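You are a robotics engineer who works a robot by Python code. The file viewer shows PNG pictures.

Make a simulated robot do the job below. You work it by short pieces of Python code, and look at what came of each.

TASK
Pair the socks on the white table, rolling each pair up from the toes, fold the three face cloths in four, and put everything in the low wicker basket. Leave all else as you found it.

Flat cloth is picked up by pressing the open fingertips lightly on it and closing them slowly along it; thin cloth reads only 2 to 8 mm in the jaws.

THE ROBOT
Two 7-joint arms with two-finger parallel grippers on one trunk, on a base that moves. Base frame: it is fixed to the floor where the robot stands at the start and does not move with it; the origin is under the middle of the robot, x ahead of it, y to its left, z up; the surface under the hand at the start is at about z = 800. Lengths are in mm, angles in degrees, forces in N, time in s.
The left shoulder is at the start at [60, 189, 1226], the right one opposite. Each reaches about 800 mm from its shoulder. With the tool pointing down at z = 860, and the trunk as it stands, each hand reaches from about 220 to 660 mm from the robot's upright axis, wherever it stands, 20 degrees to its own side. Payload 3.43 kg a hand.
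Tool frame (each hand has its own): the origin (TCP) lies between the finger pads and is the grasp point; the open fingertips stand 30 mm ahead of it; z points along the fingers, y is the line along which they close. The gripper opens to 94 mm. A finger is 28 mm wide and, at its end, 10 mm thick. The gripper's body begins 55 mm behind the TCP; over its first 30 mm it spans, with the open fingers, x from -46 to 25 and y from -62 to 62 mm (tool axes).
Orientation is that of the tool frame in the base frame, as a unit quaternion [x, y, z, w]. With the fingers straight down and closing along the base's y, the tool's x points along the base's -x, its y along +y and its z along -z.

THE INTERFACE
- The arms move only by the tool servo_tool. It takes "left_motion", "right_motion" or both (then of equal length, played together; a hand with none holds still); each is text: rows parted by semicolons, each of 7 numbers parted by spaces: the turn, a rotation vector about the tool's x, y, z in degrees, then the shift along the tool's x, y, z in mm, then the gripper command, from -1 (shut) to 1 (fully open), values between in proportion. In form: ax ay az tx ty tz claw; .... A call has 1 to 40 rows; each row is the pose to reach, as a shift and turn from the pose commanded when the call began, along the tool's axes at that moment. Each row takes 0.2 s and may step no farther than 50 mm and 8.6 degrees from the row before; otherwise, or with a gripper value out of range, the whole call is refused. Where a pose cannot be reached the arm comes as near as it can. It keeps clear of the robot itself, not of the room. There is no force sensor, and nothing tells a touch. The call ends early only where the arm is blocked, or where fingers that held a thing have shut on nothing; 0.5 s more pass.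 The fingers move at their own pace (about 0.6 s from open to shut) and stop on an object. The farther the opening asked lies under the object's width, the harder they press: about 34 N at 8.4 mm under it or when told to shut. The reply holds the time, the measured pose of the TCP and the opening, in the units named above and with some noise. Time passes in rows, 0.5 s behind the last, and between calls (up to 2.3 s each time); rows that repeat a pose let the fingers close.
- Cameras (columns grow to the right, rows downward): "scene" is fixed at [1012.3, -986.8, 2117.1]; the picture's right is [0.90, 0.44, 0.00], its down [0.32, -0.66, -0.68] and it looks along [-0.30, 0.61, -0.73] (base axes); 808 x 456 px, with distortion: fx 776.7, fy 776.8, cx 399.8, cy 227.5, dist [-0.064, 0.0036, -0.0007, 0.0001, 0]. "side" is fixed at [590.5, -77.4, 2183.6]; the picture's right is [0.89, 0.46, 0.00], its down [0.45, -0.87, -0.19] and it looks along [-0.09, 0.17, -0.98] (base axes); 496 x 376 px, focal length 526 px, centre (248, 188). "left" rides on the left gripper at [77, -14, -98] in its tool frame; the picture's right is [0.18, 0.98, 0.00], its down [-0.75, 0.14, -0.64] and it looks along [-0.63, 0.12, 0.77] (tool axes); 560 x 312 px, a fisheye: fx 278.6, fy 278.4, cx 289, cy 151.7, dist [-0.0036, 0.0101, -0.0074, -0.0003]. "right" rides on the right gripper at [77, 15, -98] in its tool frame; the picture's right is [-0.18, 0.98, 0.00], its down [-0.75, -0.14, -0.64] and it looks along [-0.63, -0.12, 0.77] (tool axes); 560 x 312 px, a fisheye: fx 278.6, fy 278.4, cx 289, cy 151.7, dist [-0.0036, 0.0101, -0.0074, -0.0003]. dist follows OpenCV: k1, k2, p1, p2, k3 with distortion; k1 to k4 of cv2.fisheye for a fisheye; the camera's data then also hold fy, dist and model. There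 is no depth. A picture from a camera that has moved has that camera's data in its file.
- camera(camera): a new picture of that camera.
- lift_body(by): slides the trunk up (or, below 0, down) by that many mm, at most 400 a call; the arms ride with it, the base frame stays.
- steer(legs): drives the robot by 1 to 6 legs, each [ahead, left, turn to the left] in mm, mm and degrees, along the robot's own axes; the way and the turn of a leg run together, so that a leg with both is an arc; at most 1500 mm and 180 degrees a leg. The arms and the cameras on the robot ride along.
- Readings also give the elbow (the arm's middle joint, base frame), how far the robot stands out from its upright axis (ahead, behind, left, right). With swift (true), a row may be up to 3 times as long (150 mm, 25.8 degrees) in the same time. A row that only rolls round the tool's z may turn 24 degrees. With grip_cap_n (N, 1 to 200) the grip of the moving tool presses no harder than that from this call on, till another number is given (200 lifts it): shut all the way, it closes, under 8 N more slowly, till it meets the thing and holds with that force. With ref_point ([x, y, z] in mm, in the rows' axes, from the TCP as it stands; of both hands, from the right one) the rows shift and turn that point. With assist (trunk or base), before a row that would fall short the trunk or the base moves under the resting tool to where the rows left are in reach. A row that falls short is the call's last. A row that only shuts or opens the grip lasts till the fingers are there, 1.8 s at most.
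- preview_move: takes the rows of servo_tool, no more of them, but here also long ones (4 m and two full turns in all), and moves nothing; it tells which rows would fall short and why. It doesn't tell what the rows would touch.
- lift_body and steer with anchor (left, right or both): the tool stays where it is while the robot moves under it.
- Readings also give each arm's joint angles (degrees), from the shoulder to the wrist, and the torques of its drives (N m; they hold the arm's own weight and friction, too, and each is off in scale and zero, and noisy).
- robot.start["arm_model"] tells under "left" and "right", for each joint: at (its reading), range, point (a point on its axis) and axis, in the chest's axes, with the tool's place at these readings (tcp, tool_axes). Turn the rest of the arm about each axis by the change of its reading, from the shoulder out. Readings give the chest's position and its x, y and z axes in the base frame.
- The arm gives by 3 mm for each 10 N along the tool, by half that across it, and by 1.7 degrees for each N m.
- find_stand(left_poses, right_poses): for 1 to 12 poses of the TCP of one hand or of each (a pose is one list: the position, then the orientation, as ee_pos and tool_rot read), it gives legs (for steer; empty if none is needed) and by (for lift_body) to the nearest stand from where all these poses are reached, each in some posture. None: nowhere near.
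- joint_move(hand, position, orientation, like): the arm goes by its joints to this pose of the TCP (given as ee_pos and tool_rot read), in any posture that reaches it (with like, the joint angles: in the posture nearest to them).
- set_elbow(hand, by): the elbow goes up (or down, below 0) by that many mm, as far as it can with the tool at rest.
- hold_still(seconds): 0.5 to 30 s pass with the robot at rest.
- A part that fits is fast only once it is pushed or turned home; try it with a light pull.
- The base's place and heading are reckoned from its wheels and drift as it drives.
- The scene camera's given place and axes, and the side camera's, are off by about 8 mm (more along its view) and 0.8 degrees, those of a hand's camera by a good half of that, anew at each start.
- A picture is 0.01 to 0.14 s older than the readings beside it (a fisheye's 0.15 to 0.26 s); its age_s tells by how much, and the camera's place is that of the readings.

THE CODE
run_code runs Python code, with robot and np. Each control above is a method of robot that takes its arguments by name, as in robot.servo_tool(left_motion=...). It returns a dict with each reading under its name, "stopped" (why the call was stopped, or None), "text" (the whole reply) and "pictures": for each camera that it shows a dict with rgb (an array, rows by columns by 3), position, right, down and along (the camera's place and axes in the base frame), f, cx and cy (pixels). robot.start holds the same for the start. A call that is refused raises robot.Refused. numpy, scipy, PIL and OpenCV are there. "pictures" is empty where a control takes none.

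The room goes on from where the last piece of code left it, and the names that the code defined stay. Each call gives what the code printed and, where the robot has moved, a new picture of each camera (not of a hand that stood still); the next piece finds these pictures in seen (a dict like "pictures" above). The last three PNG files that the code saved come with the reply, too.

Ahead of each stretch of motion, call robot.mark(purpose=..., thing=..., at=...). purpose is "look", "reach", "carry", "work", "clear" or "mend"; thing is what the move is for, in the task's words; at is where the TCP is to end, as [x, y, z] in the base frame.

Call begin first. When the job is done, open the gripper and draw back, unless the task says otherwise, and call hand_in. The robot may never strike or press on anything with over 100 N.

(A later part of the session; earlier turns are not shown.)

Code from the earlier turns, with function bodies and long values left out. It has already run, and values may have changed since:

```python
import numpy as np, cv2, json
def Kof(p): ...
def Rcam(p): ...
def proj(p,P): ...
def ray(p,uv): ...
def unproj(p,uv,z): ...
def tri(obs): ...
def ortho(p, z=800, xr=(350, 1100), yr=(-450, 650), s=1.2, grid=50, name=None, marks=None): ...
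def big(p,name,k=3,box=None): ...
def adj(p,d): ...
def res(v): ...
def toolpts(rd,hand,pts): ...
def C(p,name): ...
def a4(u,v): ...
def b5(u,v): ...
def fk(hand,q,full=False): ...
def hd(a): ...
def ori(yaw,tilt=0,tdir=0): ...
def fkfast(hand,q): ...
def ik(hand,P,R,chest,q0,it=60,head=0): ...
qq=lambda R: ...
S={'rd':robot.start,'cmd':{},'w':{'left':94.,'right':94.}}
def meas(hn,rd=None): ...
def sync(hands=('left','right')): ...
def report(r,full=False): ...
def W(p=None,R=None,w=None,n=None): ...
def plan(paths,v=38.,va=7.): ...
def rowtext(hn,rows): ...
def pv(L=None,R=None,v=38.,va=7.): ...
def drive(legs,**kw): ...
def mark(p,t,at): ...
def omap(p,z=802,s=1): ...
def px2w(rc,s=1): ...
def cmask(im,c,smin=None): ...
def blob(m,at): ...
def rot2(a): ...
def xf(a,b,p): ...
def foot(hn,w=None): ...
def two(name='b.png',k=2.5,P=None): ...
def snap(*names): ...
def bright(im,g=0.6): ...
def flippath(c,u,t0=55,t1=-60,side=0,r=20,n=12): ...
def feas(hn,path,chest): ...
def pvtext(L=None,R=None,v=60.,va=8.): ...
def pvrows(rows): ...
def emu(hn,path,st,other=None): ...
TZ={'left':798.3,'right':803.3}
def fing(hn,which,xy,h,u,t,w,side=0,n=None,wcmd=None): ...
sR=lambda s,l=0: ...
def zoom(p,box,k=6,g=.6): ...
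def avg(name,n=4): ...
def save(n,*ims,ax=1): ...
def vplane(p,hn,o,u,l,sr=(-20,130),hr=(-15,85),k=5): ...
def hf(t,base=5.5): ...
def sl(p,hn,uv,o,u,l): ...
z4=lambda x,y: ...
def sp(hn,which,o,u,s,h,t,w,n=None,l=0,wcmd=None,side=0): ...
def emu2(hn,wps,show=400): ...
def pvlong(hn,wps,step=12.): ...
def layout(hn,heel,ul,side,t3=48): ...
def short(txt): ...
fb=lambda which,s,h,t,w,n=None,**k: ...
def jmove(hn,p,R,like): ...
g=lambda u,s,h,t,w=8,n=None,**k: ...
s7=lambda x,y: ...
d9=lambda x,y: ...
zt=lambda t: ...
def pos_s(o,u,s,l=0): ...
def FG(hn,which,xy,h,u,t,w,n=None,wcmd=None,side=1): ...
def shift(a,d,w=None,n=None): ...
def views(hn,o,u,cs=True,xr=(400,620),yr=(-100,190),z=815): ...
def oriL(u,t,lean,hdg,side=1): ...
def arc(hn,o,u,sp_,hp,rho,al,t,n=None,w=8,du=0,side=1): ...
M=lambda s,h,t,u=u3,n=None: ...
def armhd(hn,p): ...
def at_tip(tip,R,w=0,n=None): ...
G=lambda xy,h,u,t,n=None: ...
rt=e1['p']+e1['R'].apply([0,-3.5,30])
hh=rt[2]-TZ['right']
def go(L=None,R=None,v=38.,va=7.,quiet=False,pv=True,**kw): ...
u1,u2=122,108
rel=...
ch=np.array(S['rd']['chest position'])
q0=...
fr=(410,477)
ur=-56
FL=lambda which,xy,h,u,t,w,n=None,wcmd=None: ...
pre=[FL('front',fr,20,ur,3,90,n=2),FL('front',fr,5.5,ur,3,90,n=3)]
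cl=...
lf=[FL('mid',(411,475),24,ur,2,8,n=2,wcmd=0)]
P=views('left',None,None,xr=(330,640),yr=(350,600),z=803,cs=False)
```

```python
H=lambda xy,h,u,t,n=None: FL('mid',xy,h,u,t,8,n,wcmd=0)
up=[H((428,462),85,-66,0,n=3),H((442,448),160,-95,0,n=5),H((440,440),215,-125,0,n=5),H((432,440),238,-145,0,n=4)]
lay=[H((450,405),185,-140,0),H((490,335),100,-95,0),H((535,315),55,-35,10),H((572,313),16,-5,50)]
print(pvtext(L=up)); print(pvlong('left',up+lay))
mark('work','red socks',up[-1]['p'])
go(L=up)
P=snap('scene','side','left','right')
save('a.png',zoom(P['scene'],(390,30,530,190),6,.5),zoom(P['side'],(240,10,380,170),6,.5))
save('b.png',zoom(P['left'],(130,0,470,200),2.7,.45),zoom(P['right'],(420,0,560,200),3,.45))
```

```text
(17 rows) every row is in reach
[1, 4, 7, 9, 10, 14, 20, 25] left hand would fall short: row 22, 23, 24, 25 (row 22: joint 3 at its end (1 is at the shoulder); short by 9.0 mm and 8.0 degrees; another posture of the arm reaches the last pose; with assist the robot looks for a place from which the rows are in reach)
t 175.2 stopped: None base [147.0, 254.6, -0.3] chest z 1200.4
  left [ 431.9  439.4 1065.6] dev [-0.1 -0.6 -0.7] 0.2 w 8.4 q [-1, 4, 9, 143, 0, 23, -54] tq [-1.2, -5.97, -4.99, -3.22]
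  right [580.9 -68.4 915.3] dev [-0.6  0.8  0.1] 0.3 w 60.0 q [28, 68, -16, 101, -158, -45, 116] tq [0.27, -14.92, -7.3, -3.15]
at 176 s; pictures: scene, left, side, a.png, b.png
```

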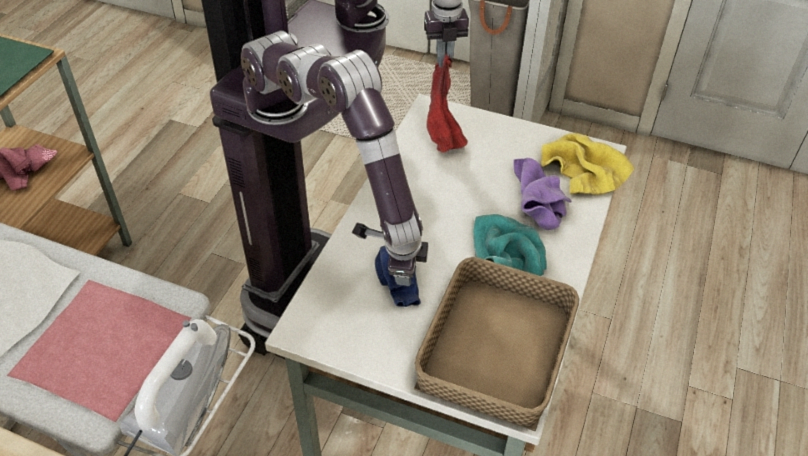

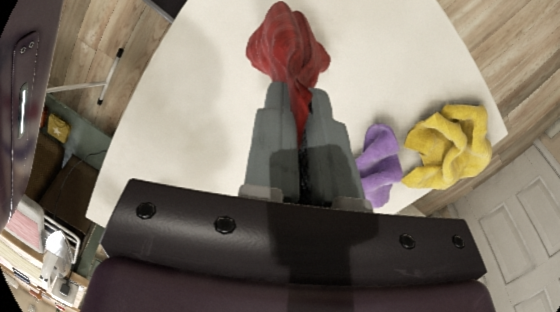

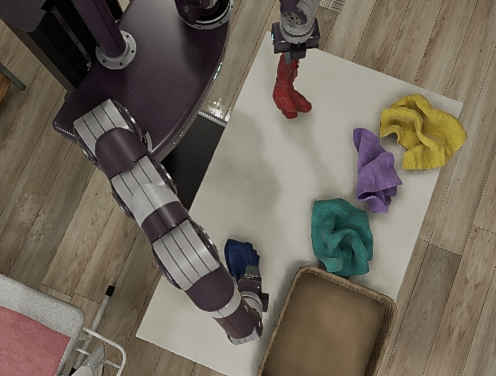

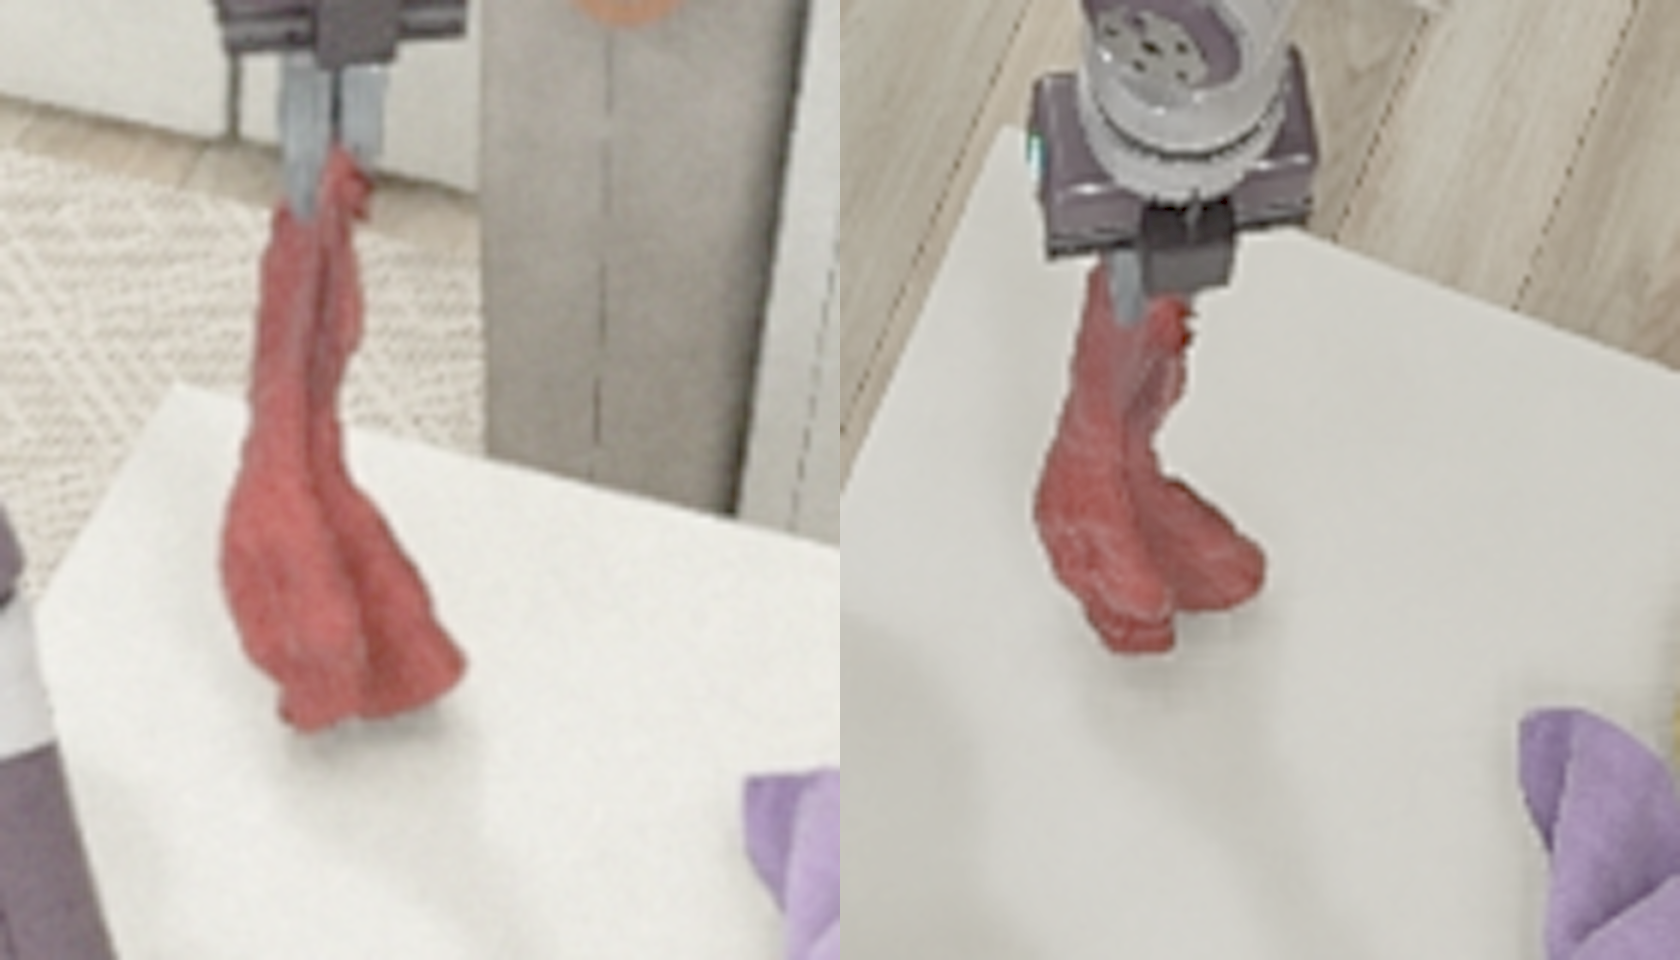

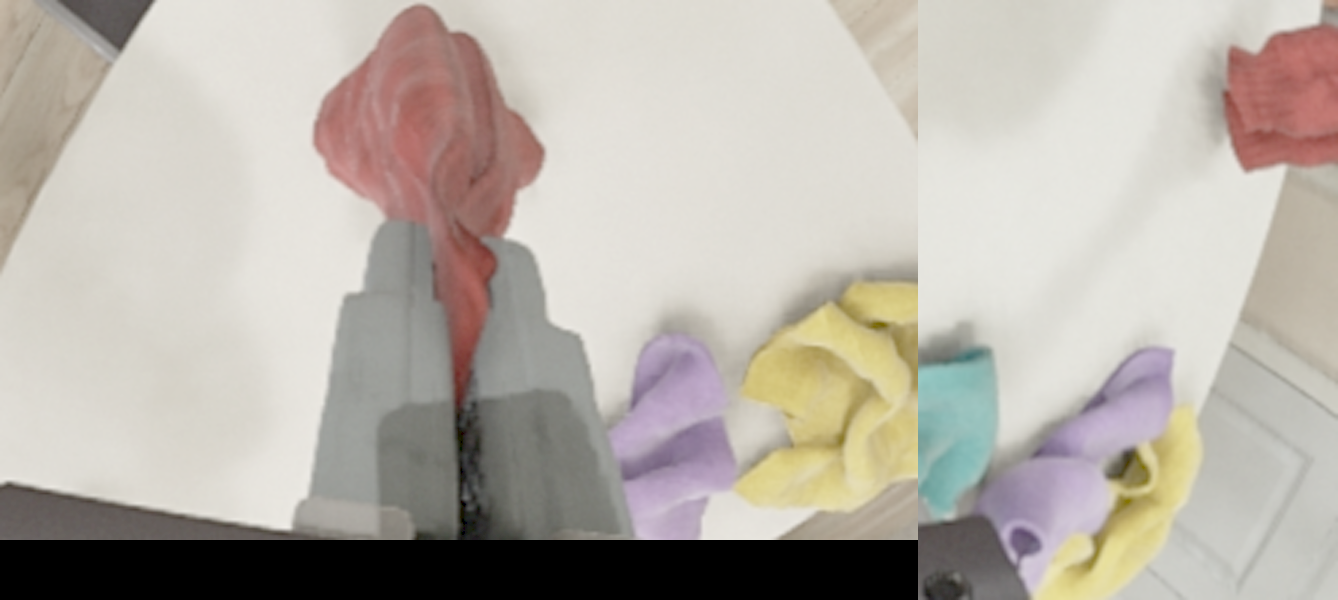

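```python
P={n:avg(n,5) for n in('scene','side','left','right')}
save('a.png',zoom(P['scene'],(415,90,485,165),12,.45),zoom(P['side'],(262,65,332,135),12,.45))
save('b.png',zoom(P['left'],(230,0,350,100),8,.4),zoom(P['right'],(500,0,560,80),10,.4))
```

```text
at 176 s; pictures: a.png, b.png
```

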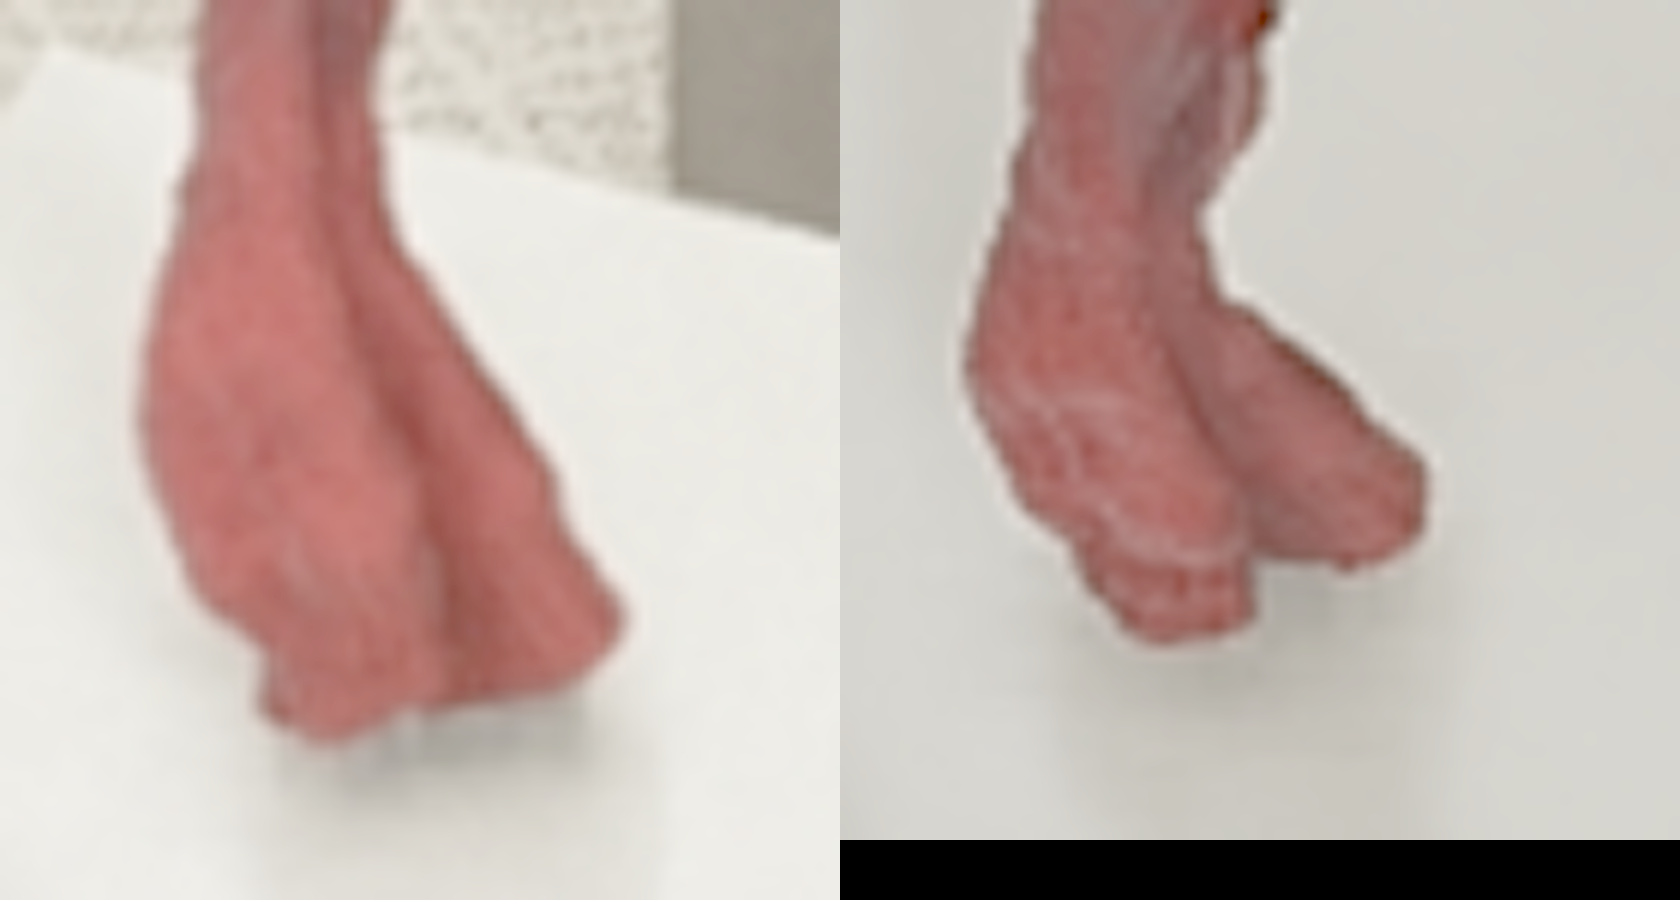

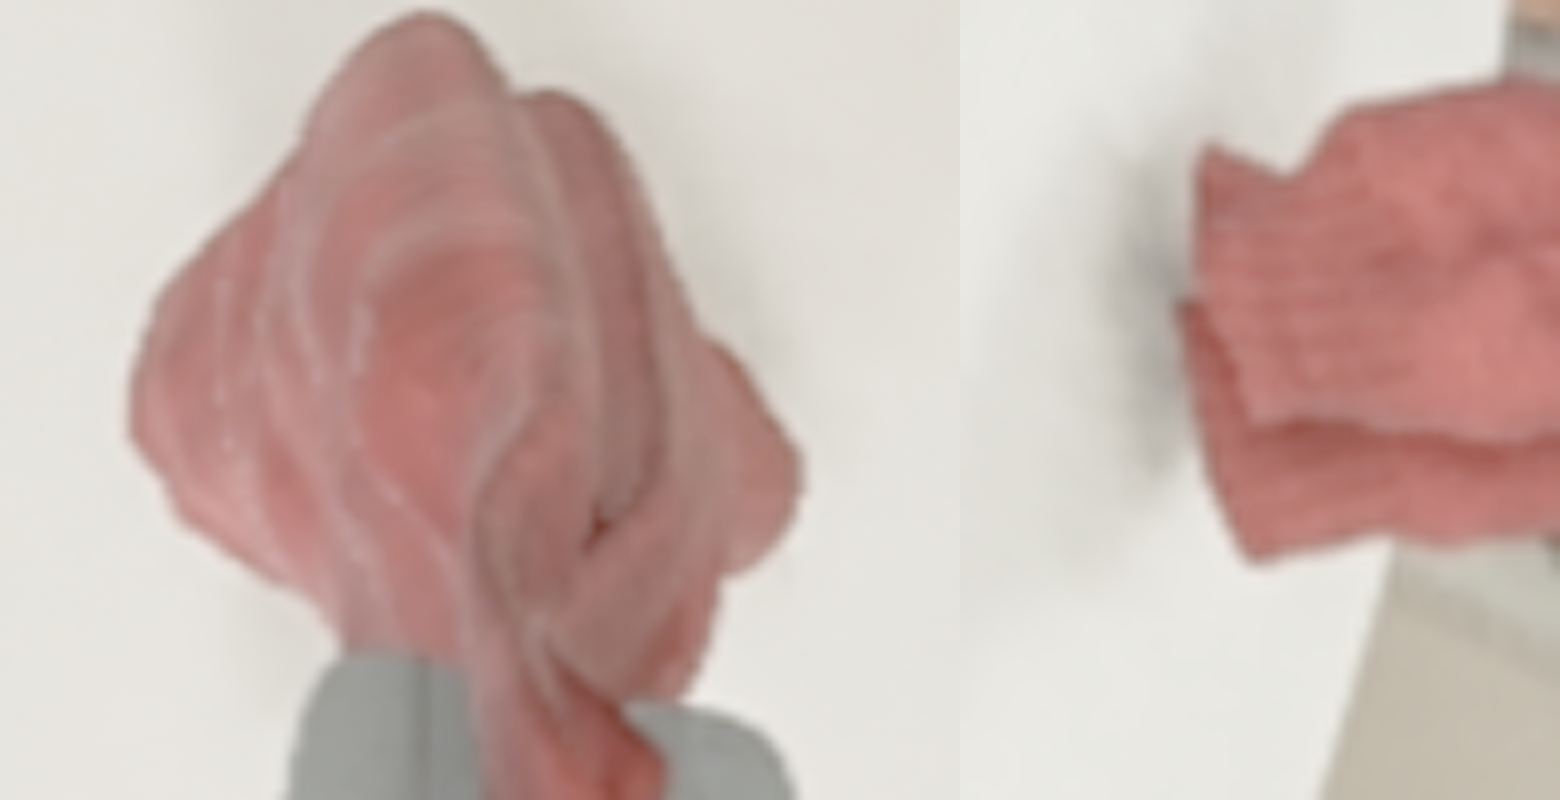

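```python
sc,sd=C(P['scene'],'scene'),C(P['side'],'side'); o=-.5
for n,a,b,c in [('RB-left',(436.8,149.2),(281.6,110.4),(524.5,14.8)),('RB-right',(450.8,149.2),(296.6,116.7),(529.5,42.5)),('RA-right',(467.1,141.3),(310.8,105),(529,56))]:
    print(n,tri([(sc,np.array(a)+o),(sd,np.array(b)+o),(P['right'],np.array(c)+o)]),tri([(sc,np.array(a)+o),(sd,np.array(b)+o)]))
print(unproj(P['right'],[(521.3,30)],803),unproj(P['right'],[(521.3,30)],808))
ch=np.array(S['rd']['chest position'])
for lay in ([H((450,405),185,-140,0),H((490,335),100,-95,0),H((535,315),55,-35,0),H((560,313),35,-8,20),H((572,313),16,-5,50)],
            [H((445,400),185,-140,0),H((470,325),100,-100,0),H((505,295),55,-45,0),H((535,285),35,-22,20),H((548,280),16,-20,50)],
            [H((445,400),185,-140,0),H((470,325),100,-100,0),H((505,295),55,-45,0),H((530,285),40,-22,0),H((538,282),30,-20,25),H((548,280),16,-20,50)],
            ):
    print(pvtext(L=lay))
    q=np.array(S['rd']['left_joint angles'])
    for a in lay: q,e=ik('left',a['p'],a['R'],ch,q); print('   ',q.round(),round(e,1))
```

```text
RB-left (array([442.4, 394.7, 799. ]), [3.7, 4.2, 7.8]) (array([438.7, 394.3, 800.6]), [0.4, 0.4])
RB-right (array([486.8, 385.8, 824.9]), [5.6, 3.0, 7.7]) (array([482.4, 387.5, 823.3]), [2.1, 2.1])
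RA-right (array([507.9, 437.8, 814.9]), [5.6, 4.4, 9.7]) (array([504. , 436.2, 820.3]), [0.2, 0.2])
[[479.85523895 386.05898855 803.        ]] [[480.69044955 374.03353209 808.        ]]
(25 rows) left hand would fall short: row 22, 23, 24, 25 (row 22: joint 3, 7 at its end (1 is at the shoulder); short by 6.0 mm and 9.0 degrees; another posture of the arm reaches the last pose; with assist the robot looks for a place from which the rows are in reach)
    [ -9.  16.  14. 138.   0.  13. -41.] 0.2
    [-21.  36.  17. 122.   1.   6.  15.] 0.0
    [-22.  49.  14. 109.   1.   9.  76.] 0.0
    [-24.  48.  22. 113.  13. -23.  93.] 0.1
    [-32.  60.  36. 107.  22. -71. 101.] 0.0
(22 rows) every row is in reach
    [-11.  15.  14. 138.   0.  12. -40.] 0.2
    [-25.  35.  17. 124.   2.   3.  13.] 0.1
    [-27.  49.  11. 115.   1.   5.  71.] 0.0
    [-27.  48.  23. 116.   4. -26.  91.] 0.2
    [-31.  61.  38. 109.   9. -76.  95.] 0.0
(25 rows) left hand would fall short: row 21, 22, 23, 24, 25 (row 21: joint 3, 7 at its end (1 is at the shoulder); short by 4.0 mm and 6.0 degrees; another posture of the arm reaches the last pose; with assist the robot looks for a place from which the rows are in reach)
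    [-11.  15.  14. 138.   0.  12. -40.] 0.2
    [-25.  35.  17. 124.   2.   3.  13.] 0.1
    [-27.  49.  11. 115.   1.   5.  71.] 0.0
    [-26.  54.   9. 109.   1.   8.  94.] 0.2
    [-29.  51.  23. 117.   6. -35.  93.] 0.0
    [-31.  62.  35. 111.   9. -77.  95.] 0.0
at 176 s; pictures: scene, side
```

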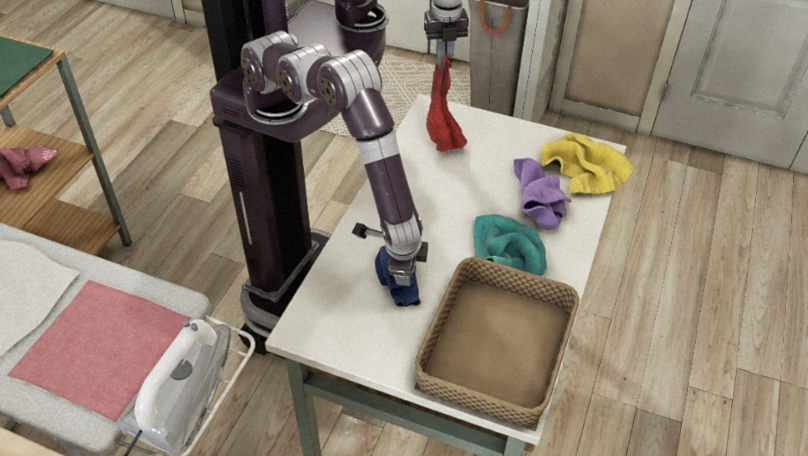

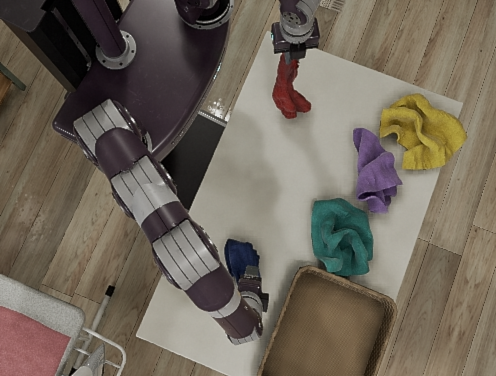

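```python
lay1=[H((438,400),240,-145,0,n=2),H((441,355),226,-144,0,n=2),H((444,312),180,-138,0,n=3),H((451,268),125,-116,0,n=4),H((466,236),86,-80,0,n=6)]
lay2=[H((497,219),55,-45,5,n=6),H((520,209),32,-27,25),H((532,203),16,-25,50)]
print(pvtext(L=lay1+lay2,v=38,va=7))
mark('work','red socks',lay1[-1]['p'])
go(L=lay1)
P=snap('scene','side','left','right')
save('a.png',zoom(P['scene'],(370,80,510,240),6,.5),zoom(P['side'],(220,60,360,220),6,.5))
save('b.png',zoom(P['left'],(130,0,470,200),2.7,.45),zoom(P['right'],(400,0,560,160),3.4,.45))
```

```text
(31 rows) every row is in reach
t 180.6 stopped: None base [147.0, 254.6, -0.3] chest z 1200.4
  left [465.7 235.2 913.8] dev [-0.3 -0.8 -0.5] 0.2 w 8.4 q [-39, 39, 17, 114, -1, 9, 50] tq [-1.61, -13.09, -6.11, -1.36]
  right [581.2 -68.7 915.1] dev [-0.3  0.5 -0.1] 0.3 w 60.0 q [28, 68, -16, 102, -158, -45, 116] tq [0.12, -15.25, -7.39, -2.65]
at 181 s; pictures: scene, left, side, a.png, b.png
```

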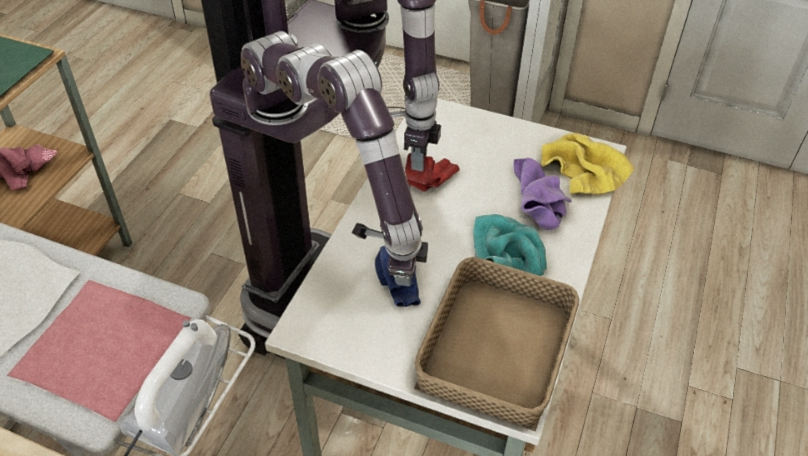

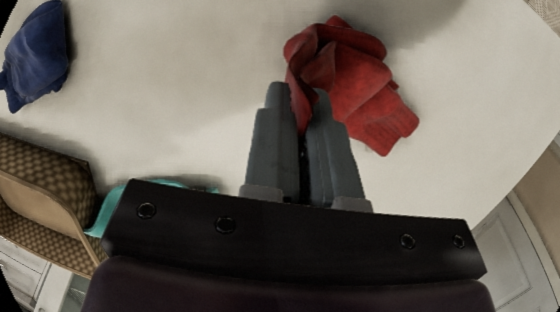

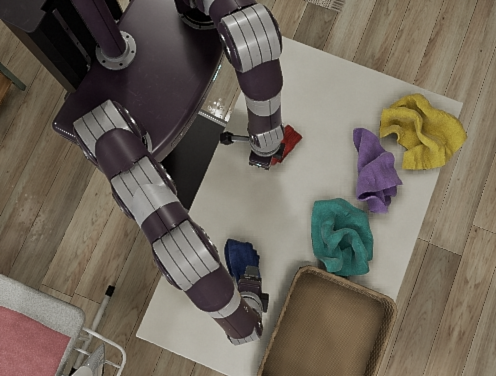

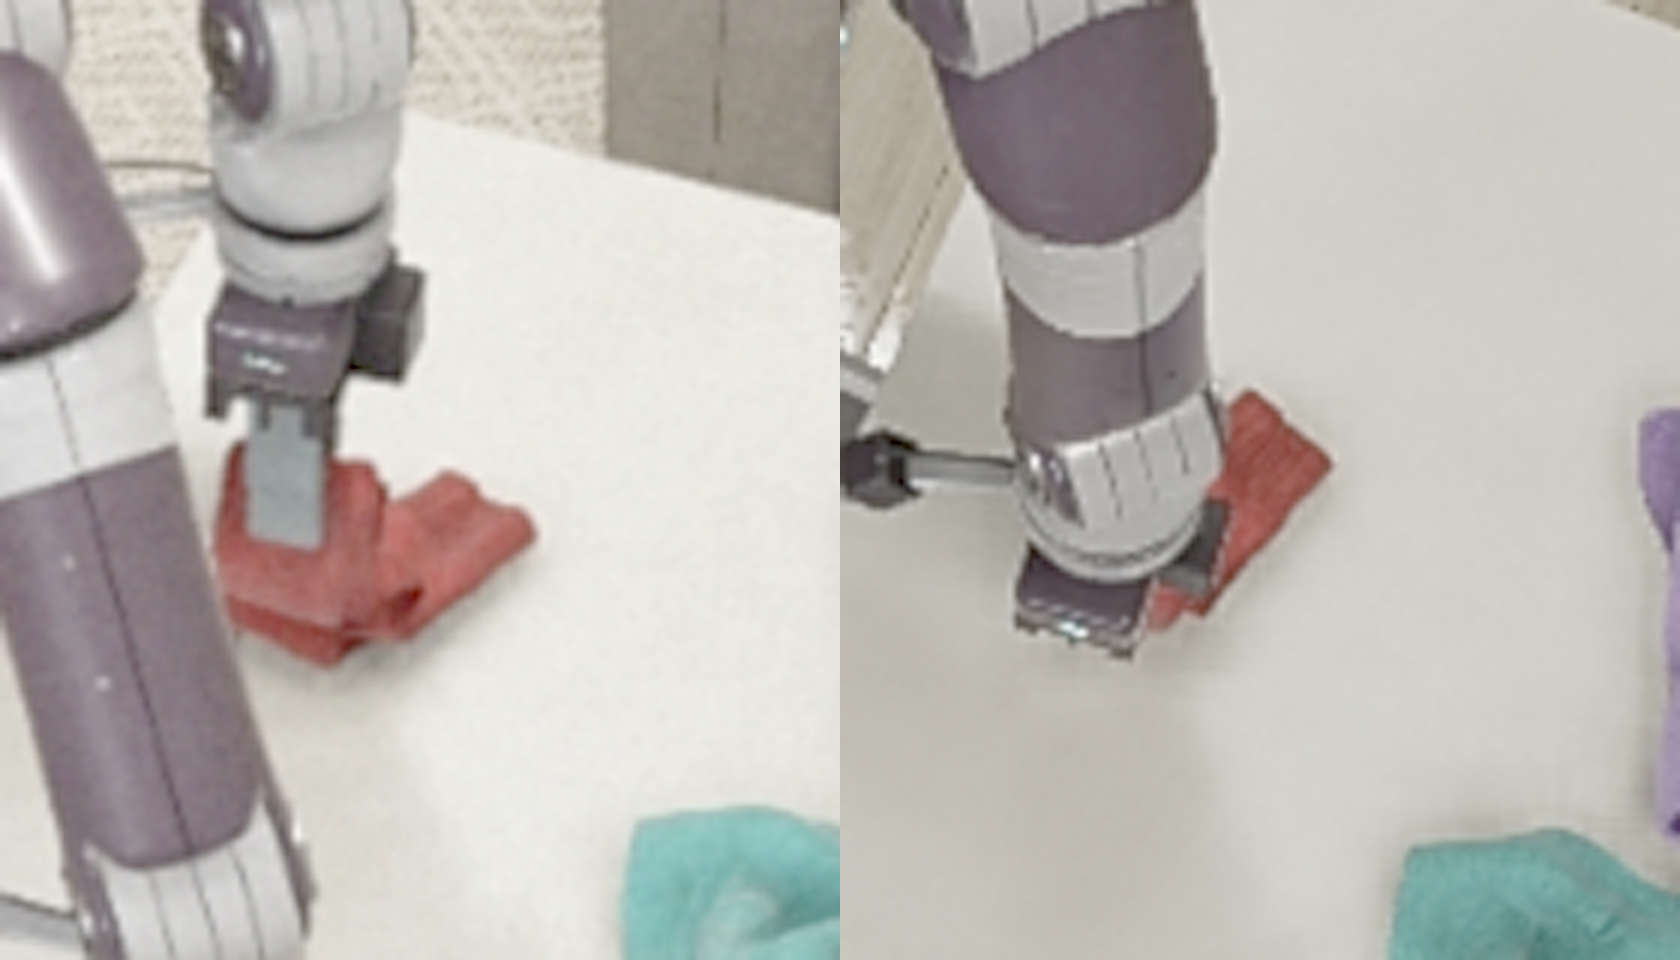

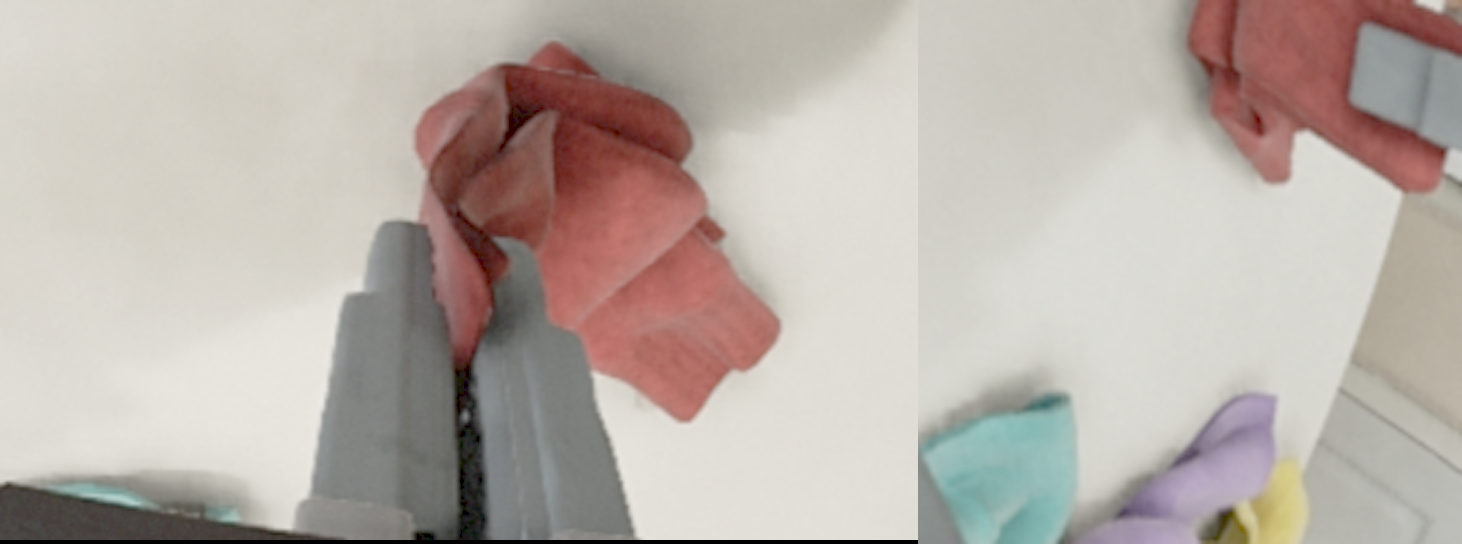

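```python
P={n:avg(n,4) for n in('scene','side','left','right')}
k=dict(xr=(370,570),yr=(170,410),s=3.2,z=808)
save('a.png',bright(ortho(P['left'],marks=foot('left'),**k),.45),bright(ortho(C(P['scene'],'scene'),**k),.45))
save('b.png',zoom(P['left'],(260,0,440,170),5,.4),zoom(P['right'],(440,0,560,80),6,.45))
```

```text
at 181 s; pictures: a.png, b.png
```

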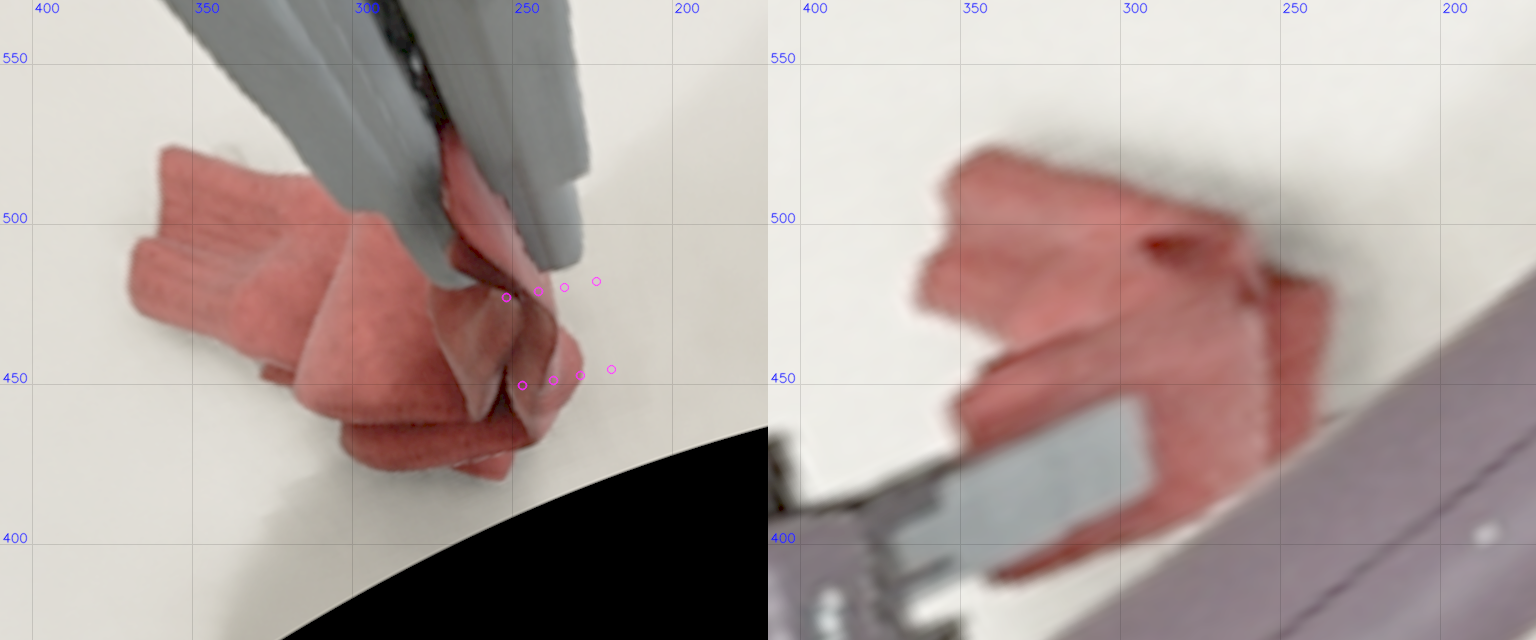

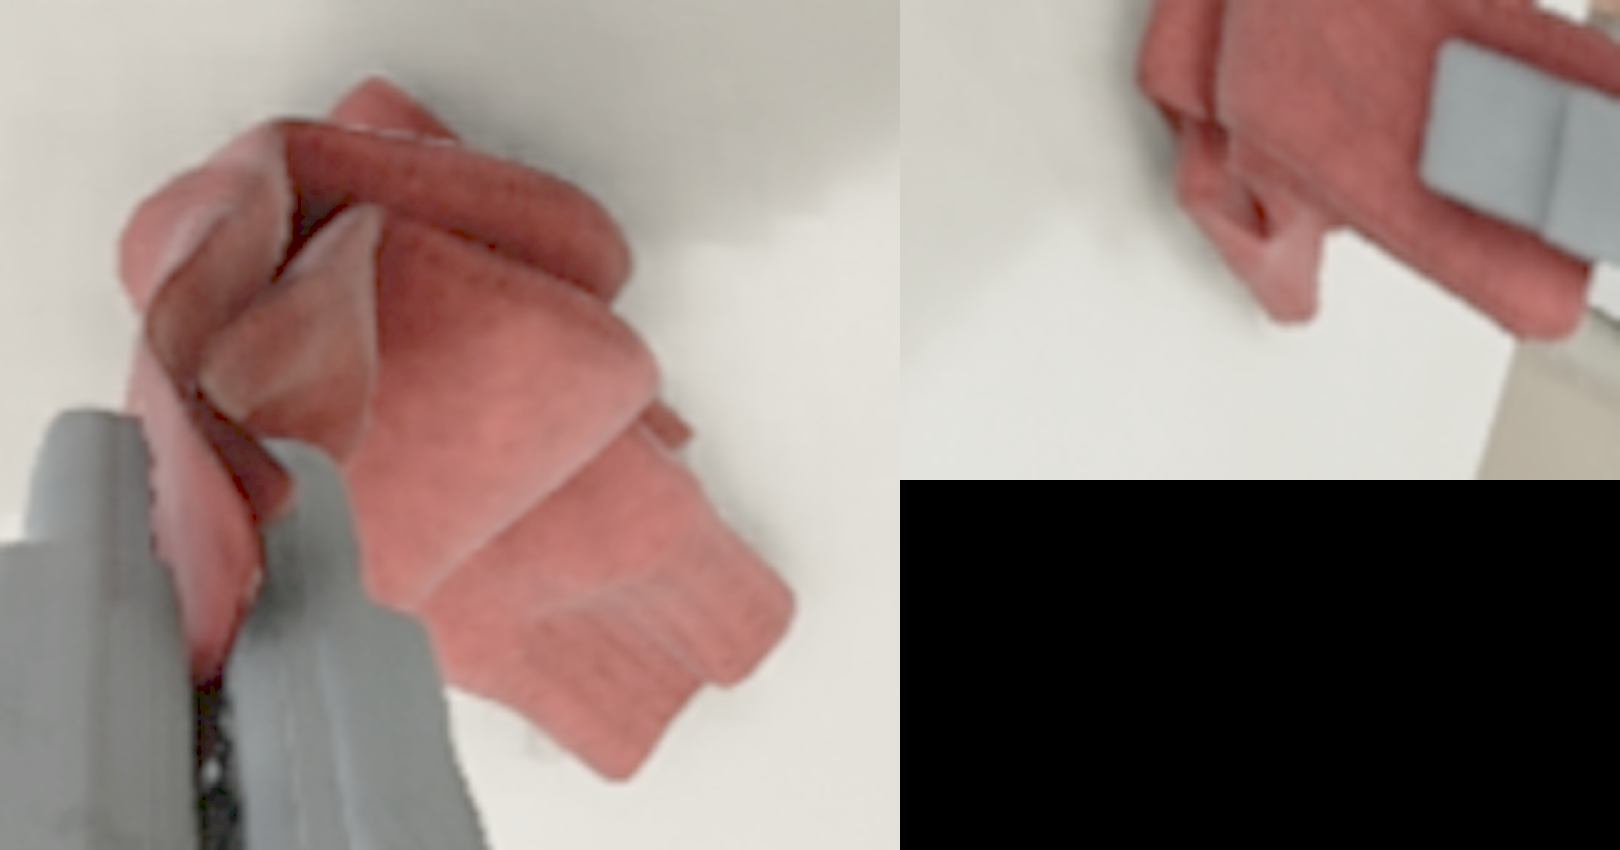

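```python
lay1=[H((456,218),120,-84,0,n=3),H((452,196),116,-80,0,n=2),H((460,175),84,-68,0,n=3)]
lay2=[H((481,153),52,-55,8),H((496,138),30,-52,28),H((504,129),16,-52,50)]
print(pvtext(L=lay1+lay2,v=38,va=7))
mark('mend','red socks',lay1[-1]['p'])
go(L=lay1)
P=snap('scene','side','left','right')
k=dict(xr=(370,570),yr=(120,380),s=3.,z=808)
save('a.png',bright(ortho(P['left'],marks=foot('left'),**k),.45),bright(ortho(C(P['scene'],'scene'),**k),.45))
save('b.png',zoom(P['left'],(230,0,470,170),4,.4),zoom(P['right'],(400,0,560,110),4.5,.45))
```

```text
(18 rows) left hand would fall short: row 14, 16, 17, 18 (row 14: joint 3 at its end (1 is at the shoulder); short by 5.0 mm and 4.0 degrees; another posture of the arm reaches the last pose; with assist the robot looks for a place from which the rows are in reach)
t 182.6 stopped: None base [147.0, 254.6, -0.3] chest z 1200.2
  left [460.  174.1 911.1] dev [ 0.  -0.9 -1.2] 0.2 w 8.4 q [-47, 44, 15, 106, 0, 15, 69] tq [-1.55, -14.46, -6.99, -1.77]
  right [581.4 -68.8 914.9] dev [-0.1  0.4 -0.3] 0.3 w 60.0 q [28, 68, -16, 102, -158, -45, 116] tq [0.27, -15.55, -7.32, -2.98]
at 183 s; pictures: scene, left, side, a.png, b.png
```

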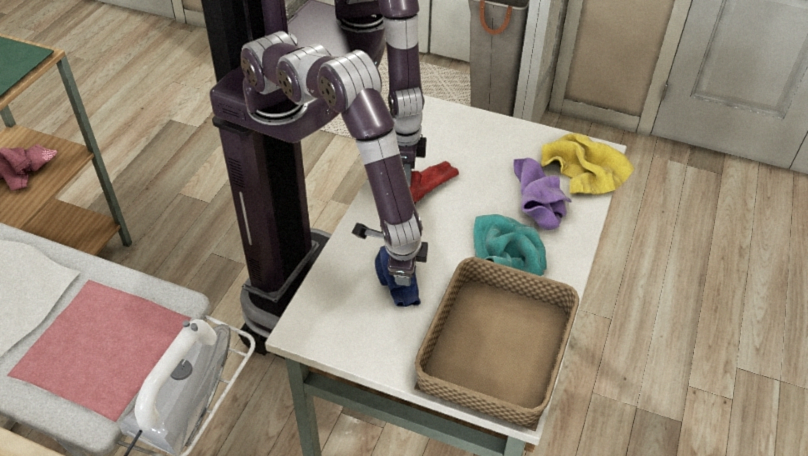

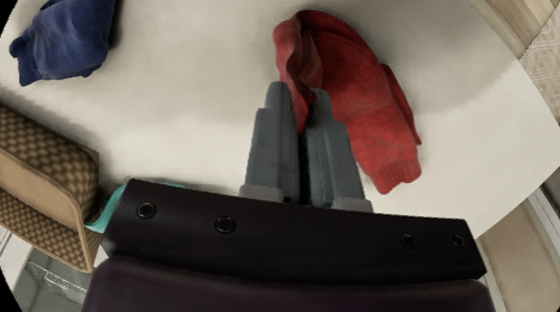

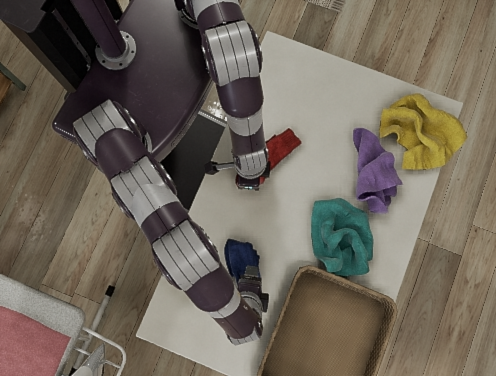

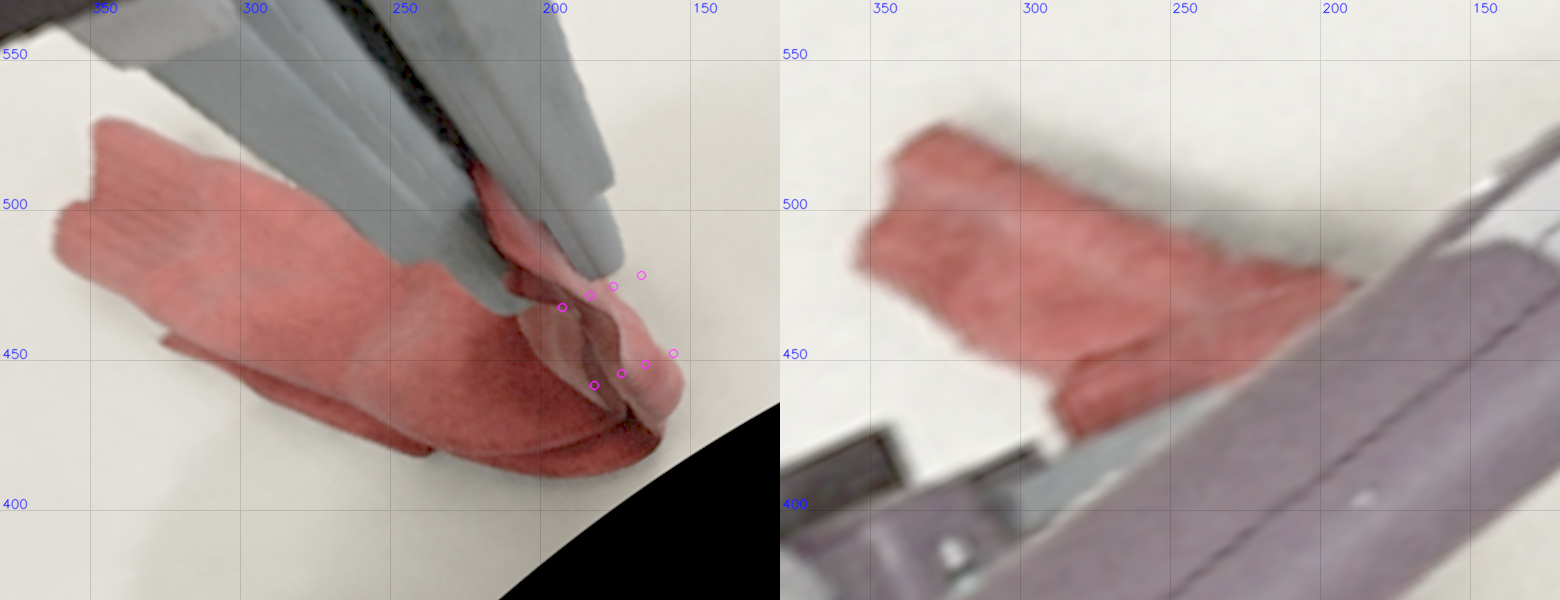

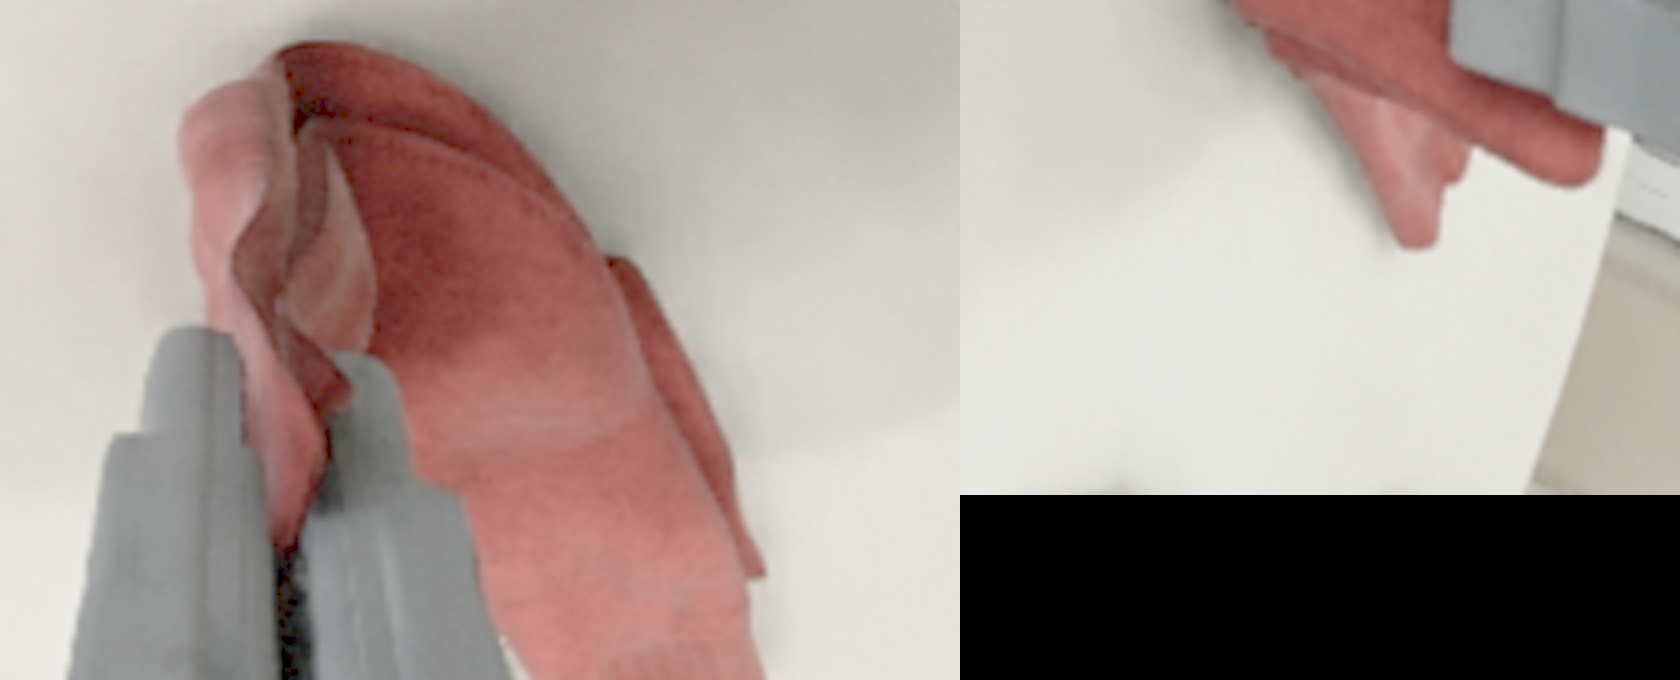

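```python
def HL(xy,h,u,t,lean,hdg,n=None):
    return at_tip(np.array([xy[0],xy[1],TZ['left']+h]),oriL(u,t,lean,hdg,side=0),0,n)
cands={}
for hdg in(-42,-46,-50,-54):
  for va in (7.,):
    lay2=[HL((476,155),58,-57,0,14,hdg),HL((490,136),34,-54,0,32,hdg),H((499,124),16,-54,50)]
    cands[hdg]=lay2; print(hdg,va,pvtext(L=lay2,v=38,va=va)[:160])
```

```text
-42 7.0 (9 rows) every row is in reach
-46 7.0 (9 rows) every row is in reach
-50 7.0 (9 rows) left hand would fall short: row 5, 6, 7, 8, 9 (row 5: joint 3 at its end (1 is at the shoulder); short by 4.0 mm and 2.0 degrees; another posture of th
-54 7.0 (9 rows) left hand would fall short: row 5, 8, 9 (row 5: joint 3 at its end (1 is at the shoulder); short by 4.0 mm and 2.0 degrees; another posture of the arm
at 183 s; pictures: scene, side
```

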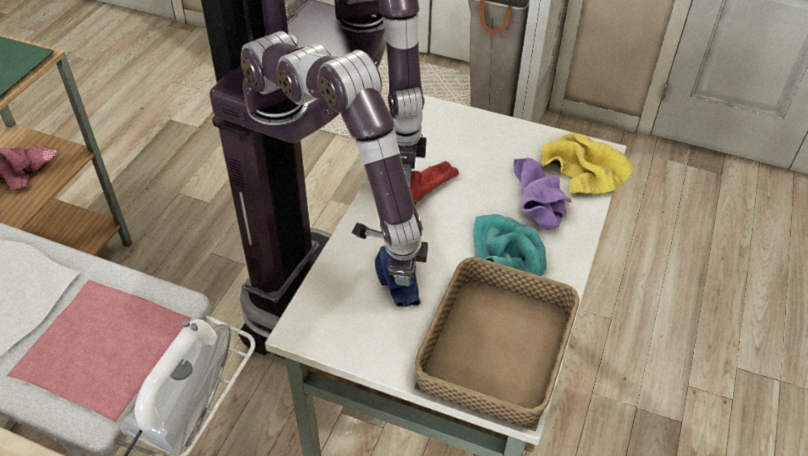

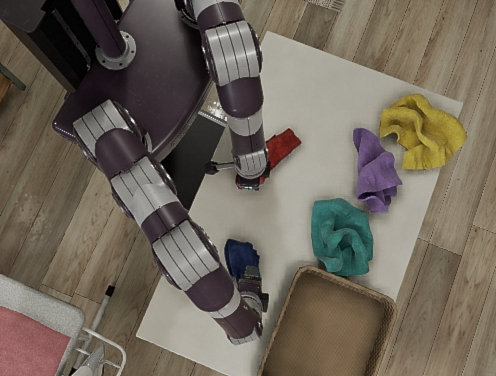

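```python
lay2=[HL((474,154),58,-57,0,14,-42,n=3),HL((487,134),34,-54,0,32,-42,n=3),H((495,122),17,-54,50,n=4)]
mark('work','red socks',lay2[-1]['p'])
go(L=lay2)
P=snap('scene','side','left','right')
k=dict(xr=(370,570),yr=(70,330),s=3.,z=808)
save('a.png',zoom(P['left'],(180,0,450,190),4,.4),bright(ortho(C(P['side'],'side'),**k),.45))
save('b.png',vplane(P['left'],'left',(495,122),-54,-25,sr=(-100,40)),zoom(P['right'],(380,0,560,110),4.5,.45))
```

```text
t 186.3 stopped: None base [147.0, 254.7, -0.3] chest z 1209.8
  left [480.8 140.7 833.8] dev [-0.7  0.1 -0.8] 0.1 w 8.1 q [-45, 60, 37, 98, -8, -66, 87] tq [-1.58, -13.34, -5.04, -0.61]
  right [581.2 -68.8 915.1] dev [-0.3  0.4 -0.1] 0.3 w 60.0 q [28, 69, -16, 101, -158, -44, 116] tq [0.6, -14.95, -7.17, -2.93]
at 187 s; pictures: scene, left, side, a.png, b.png
```

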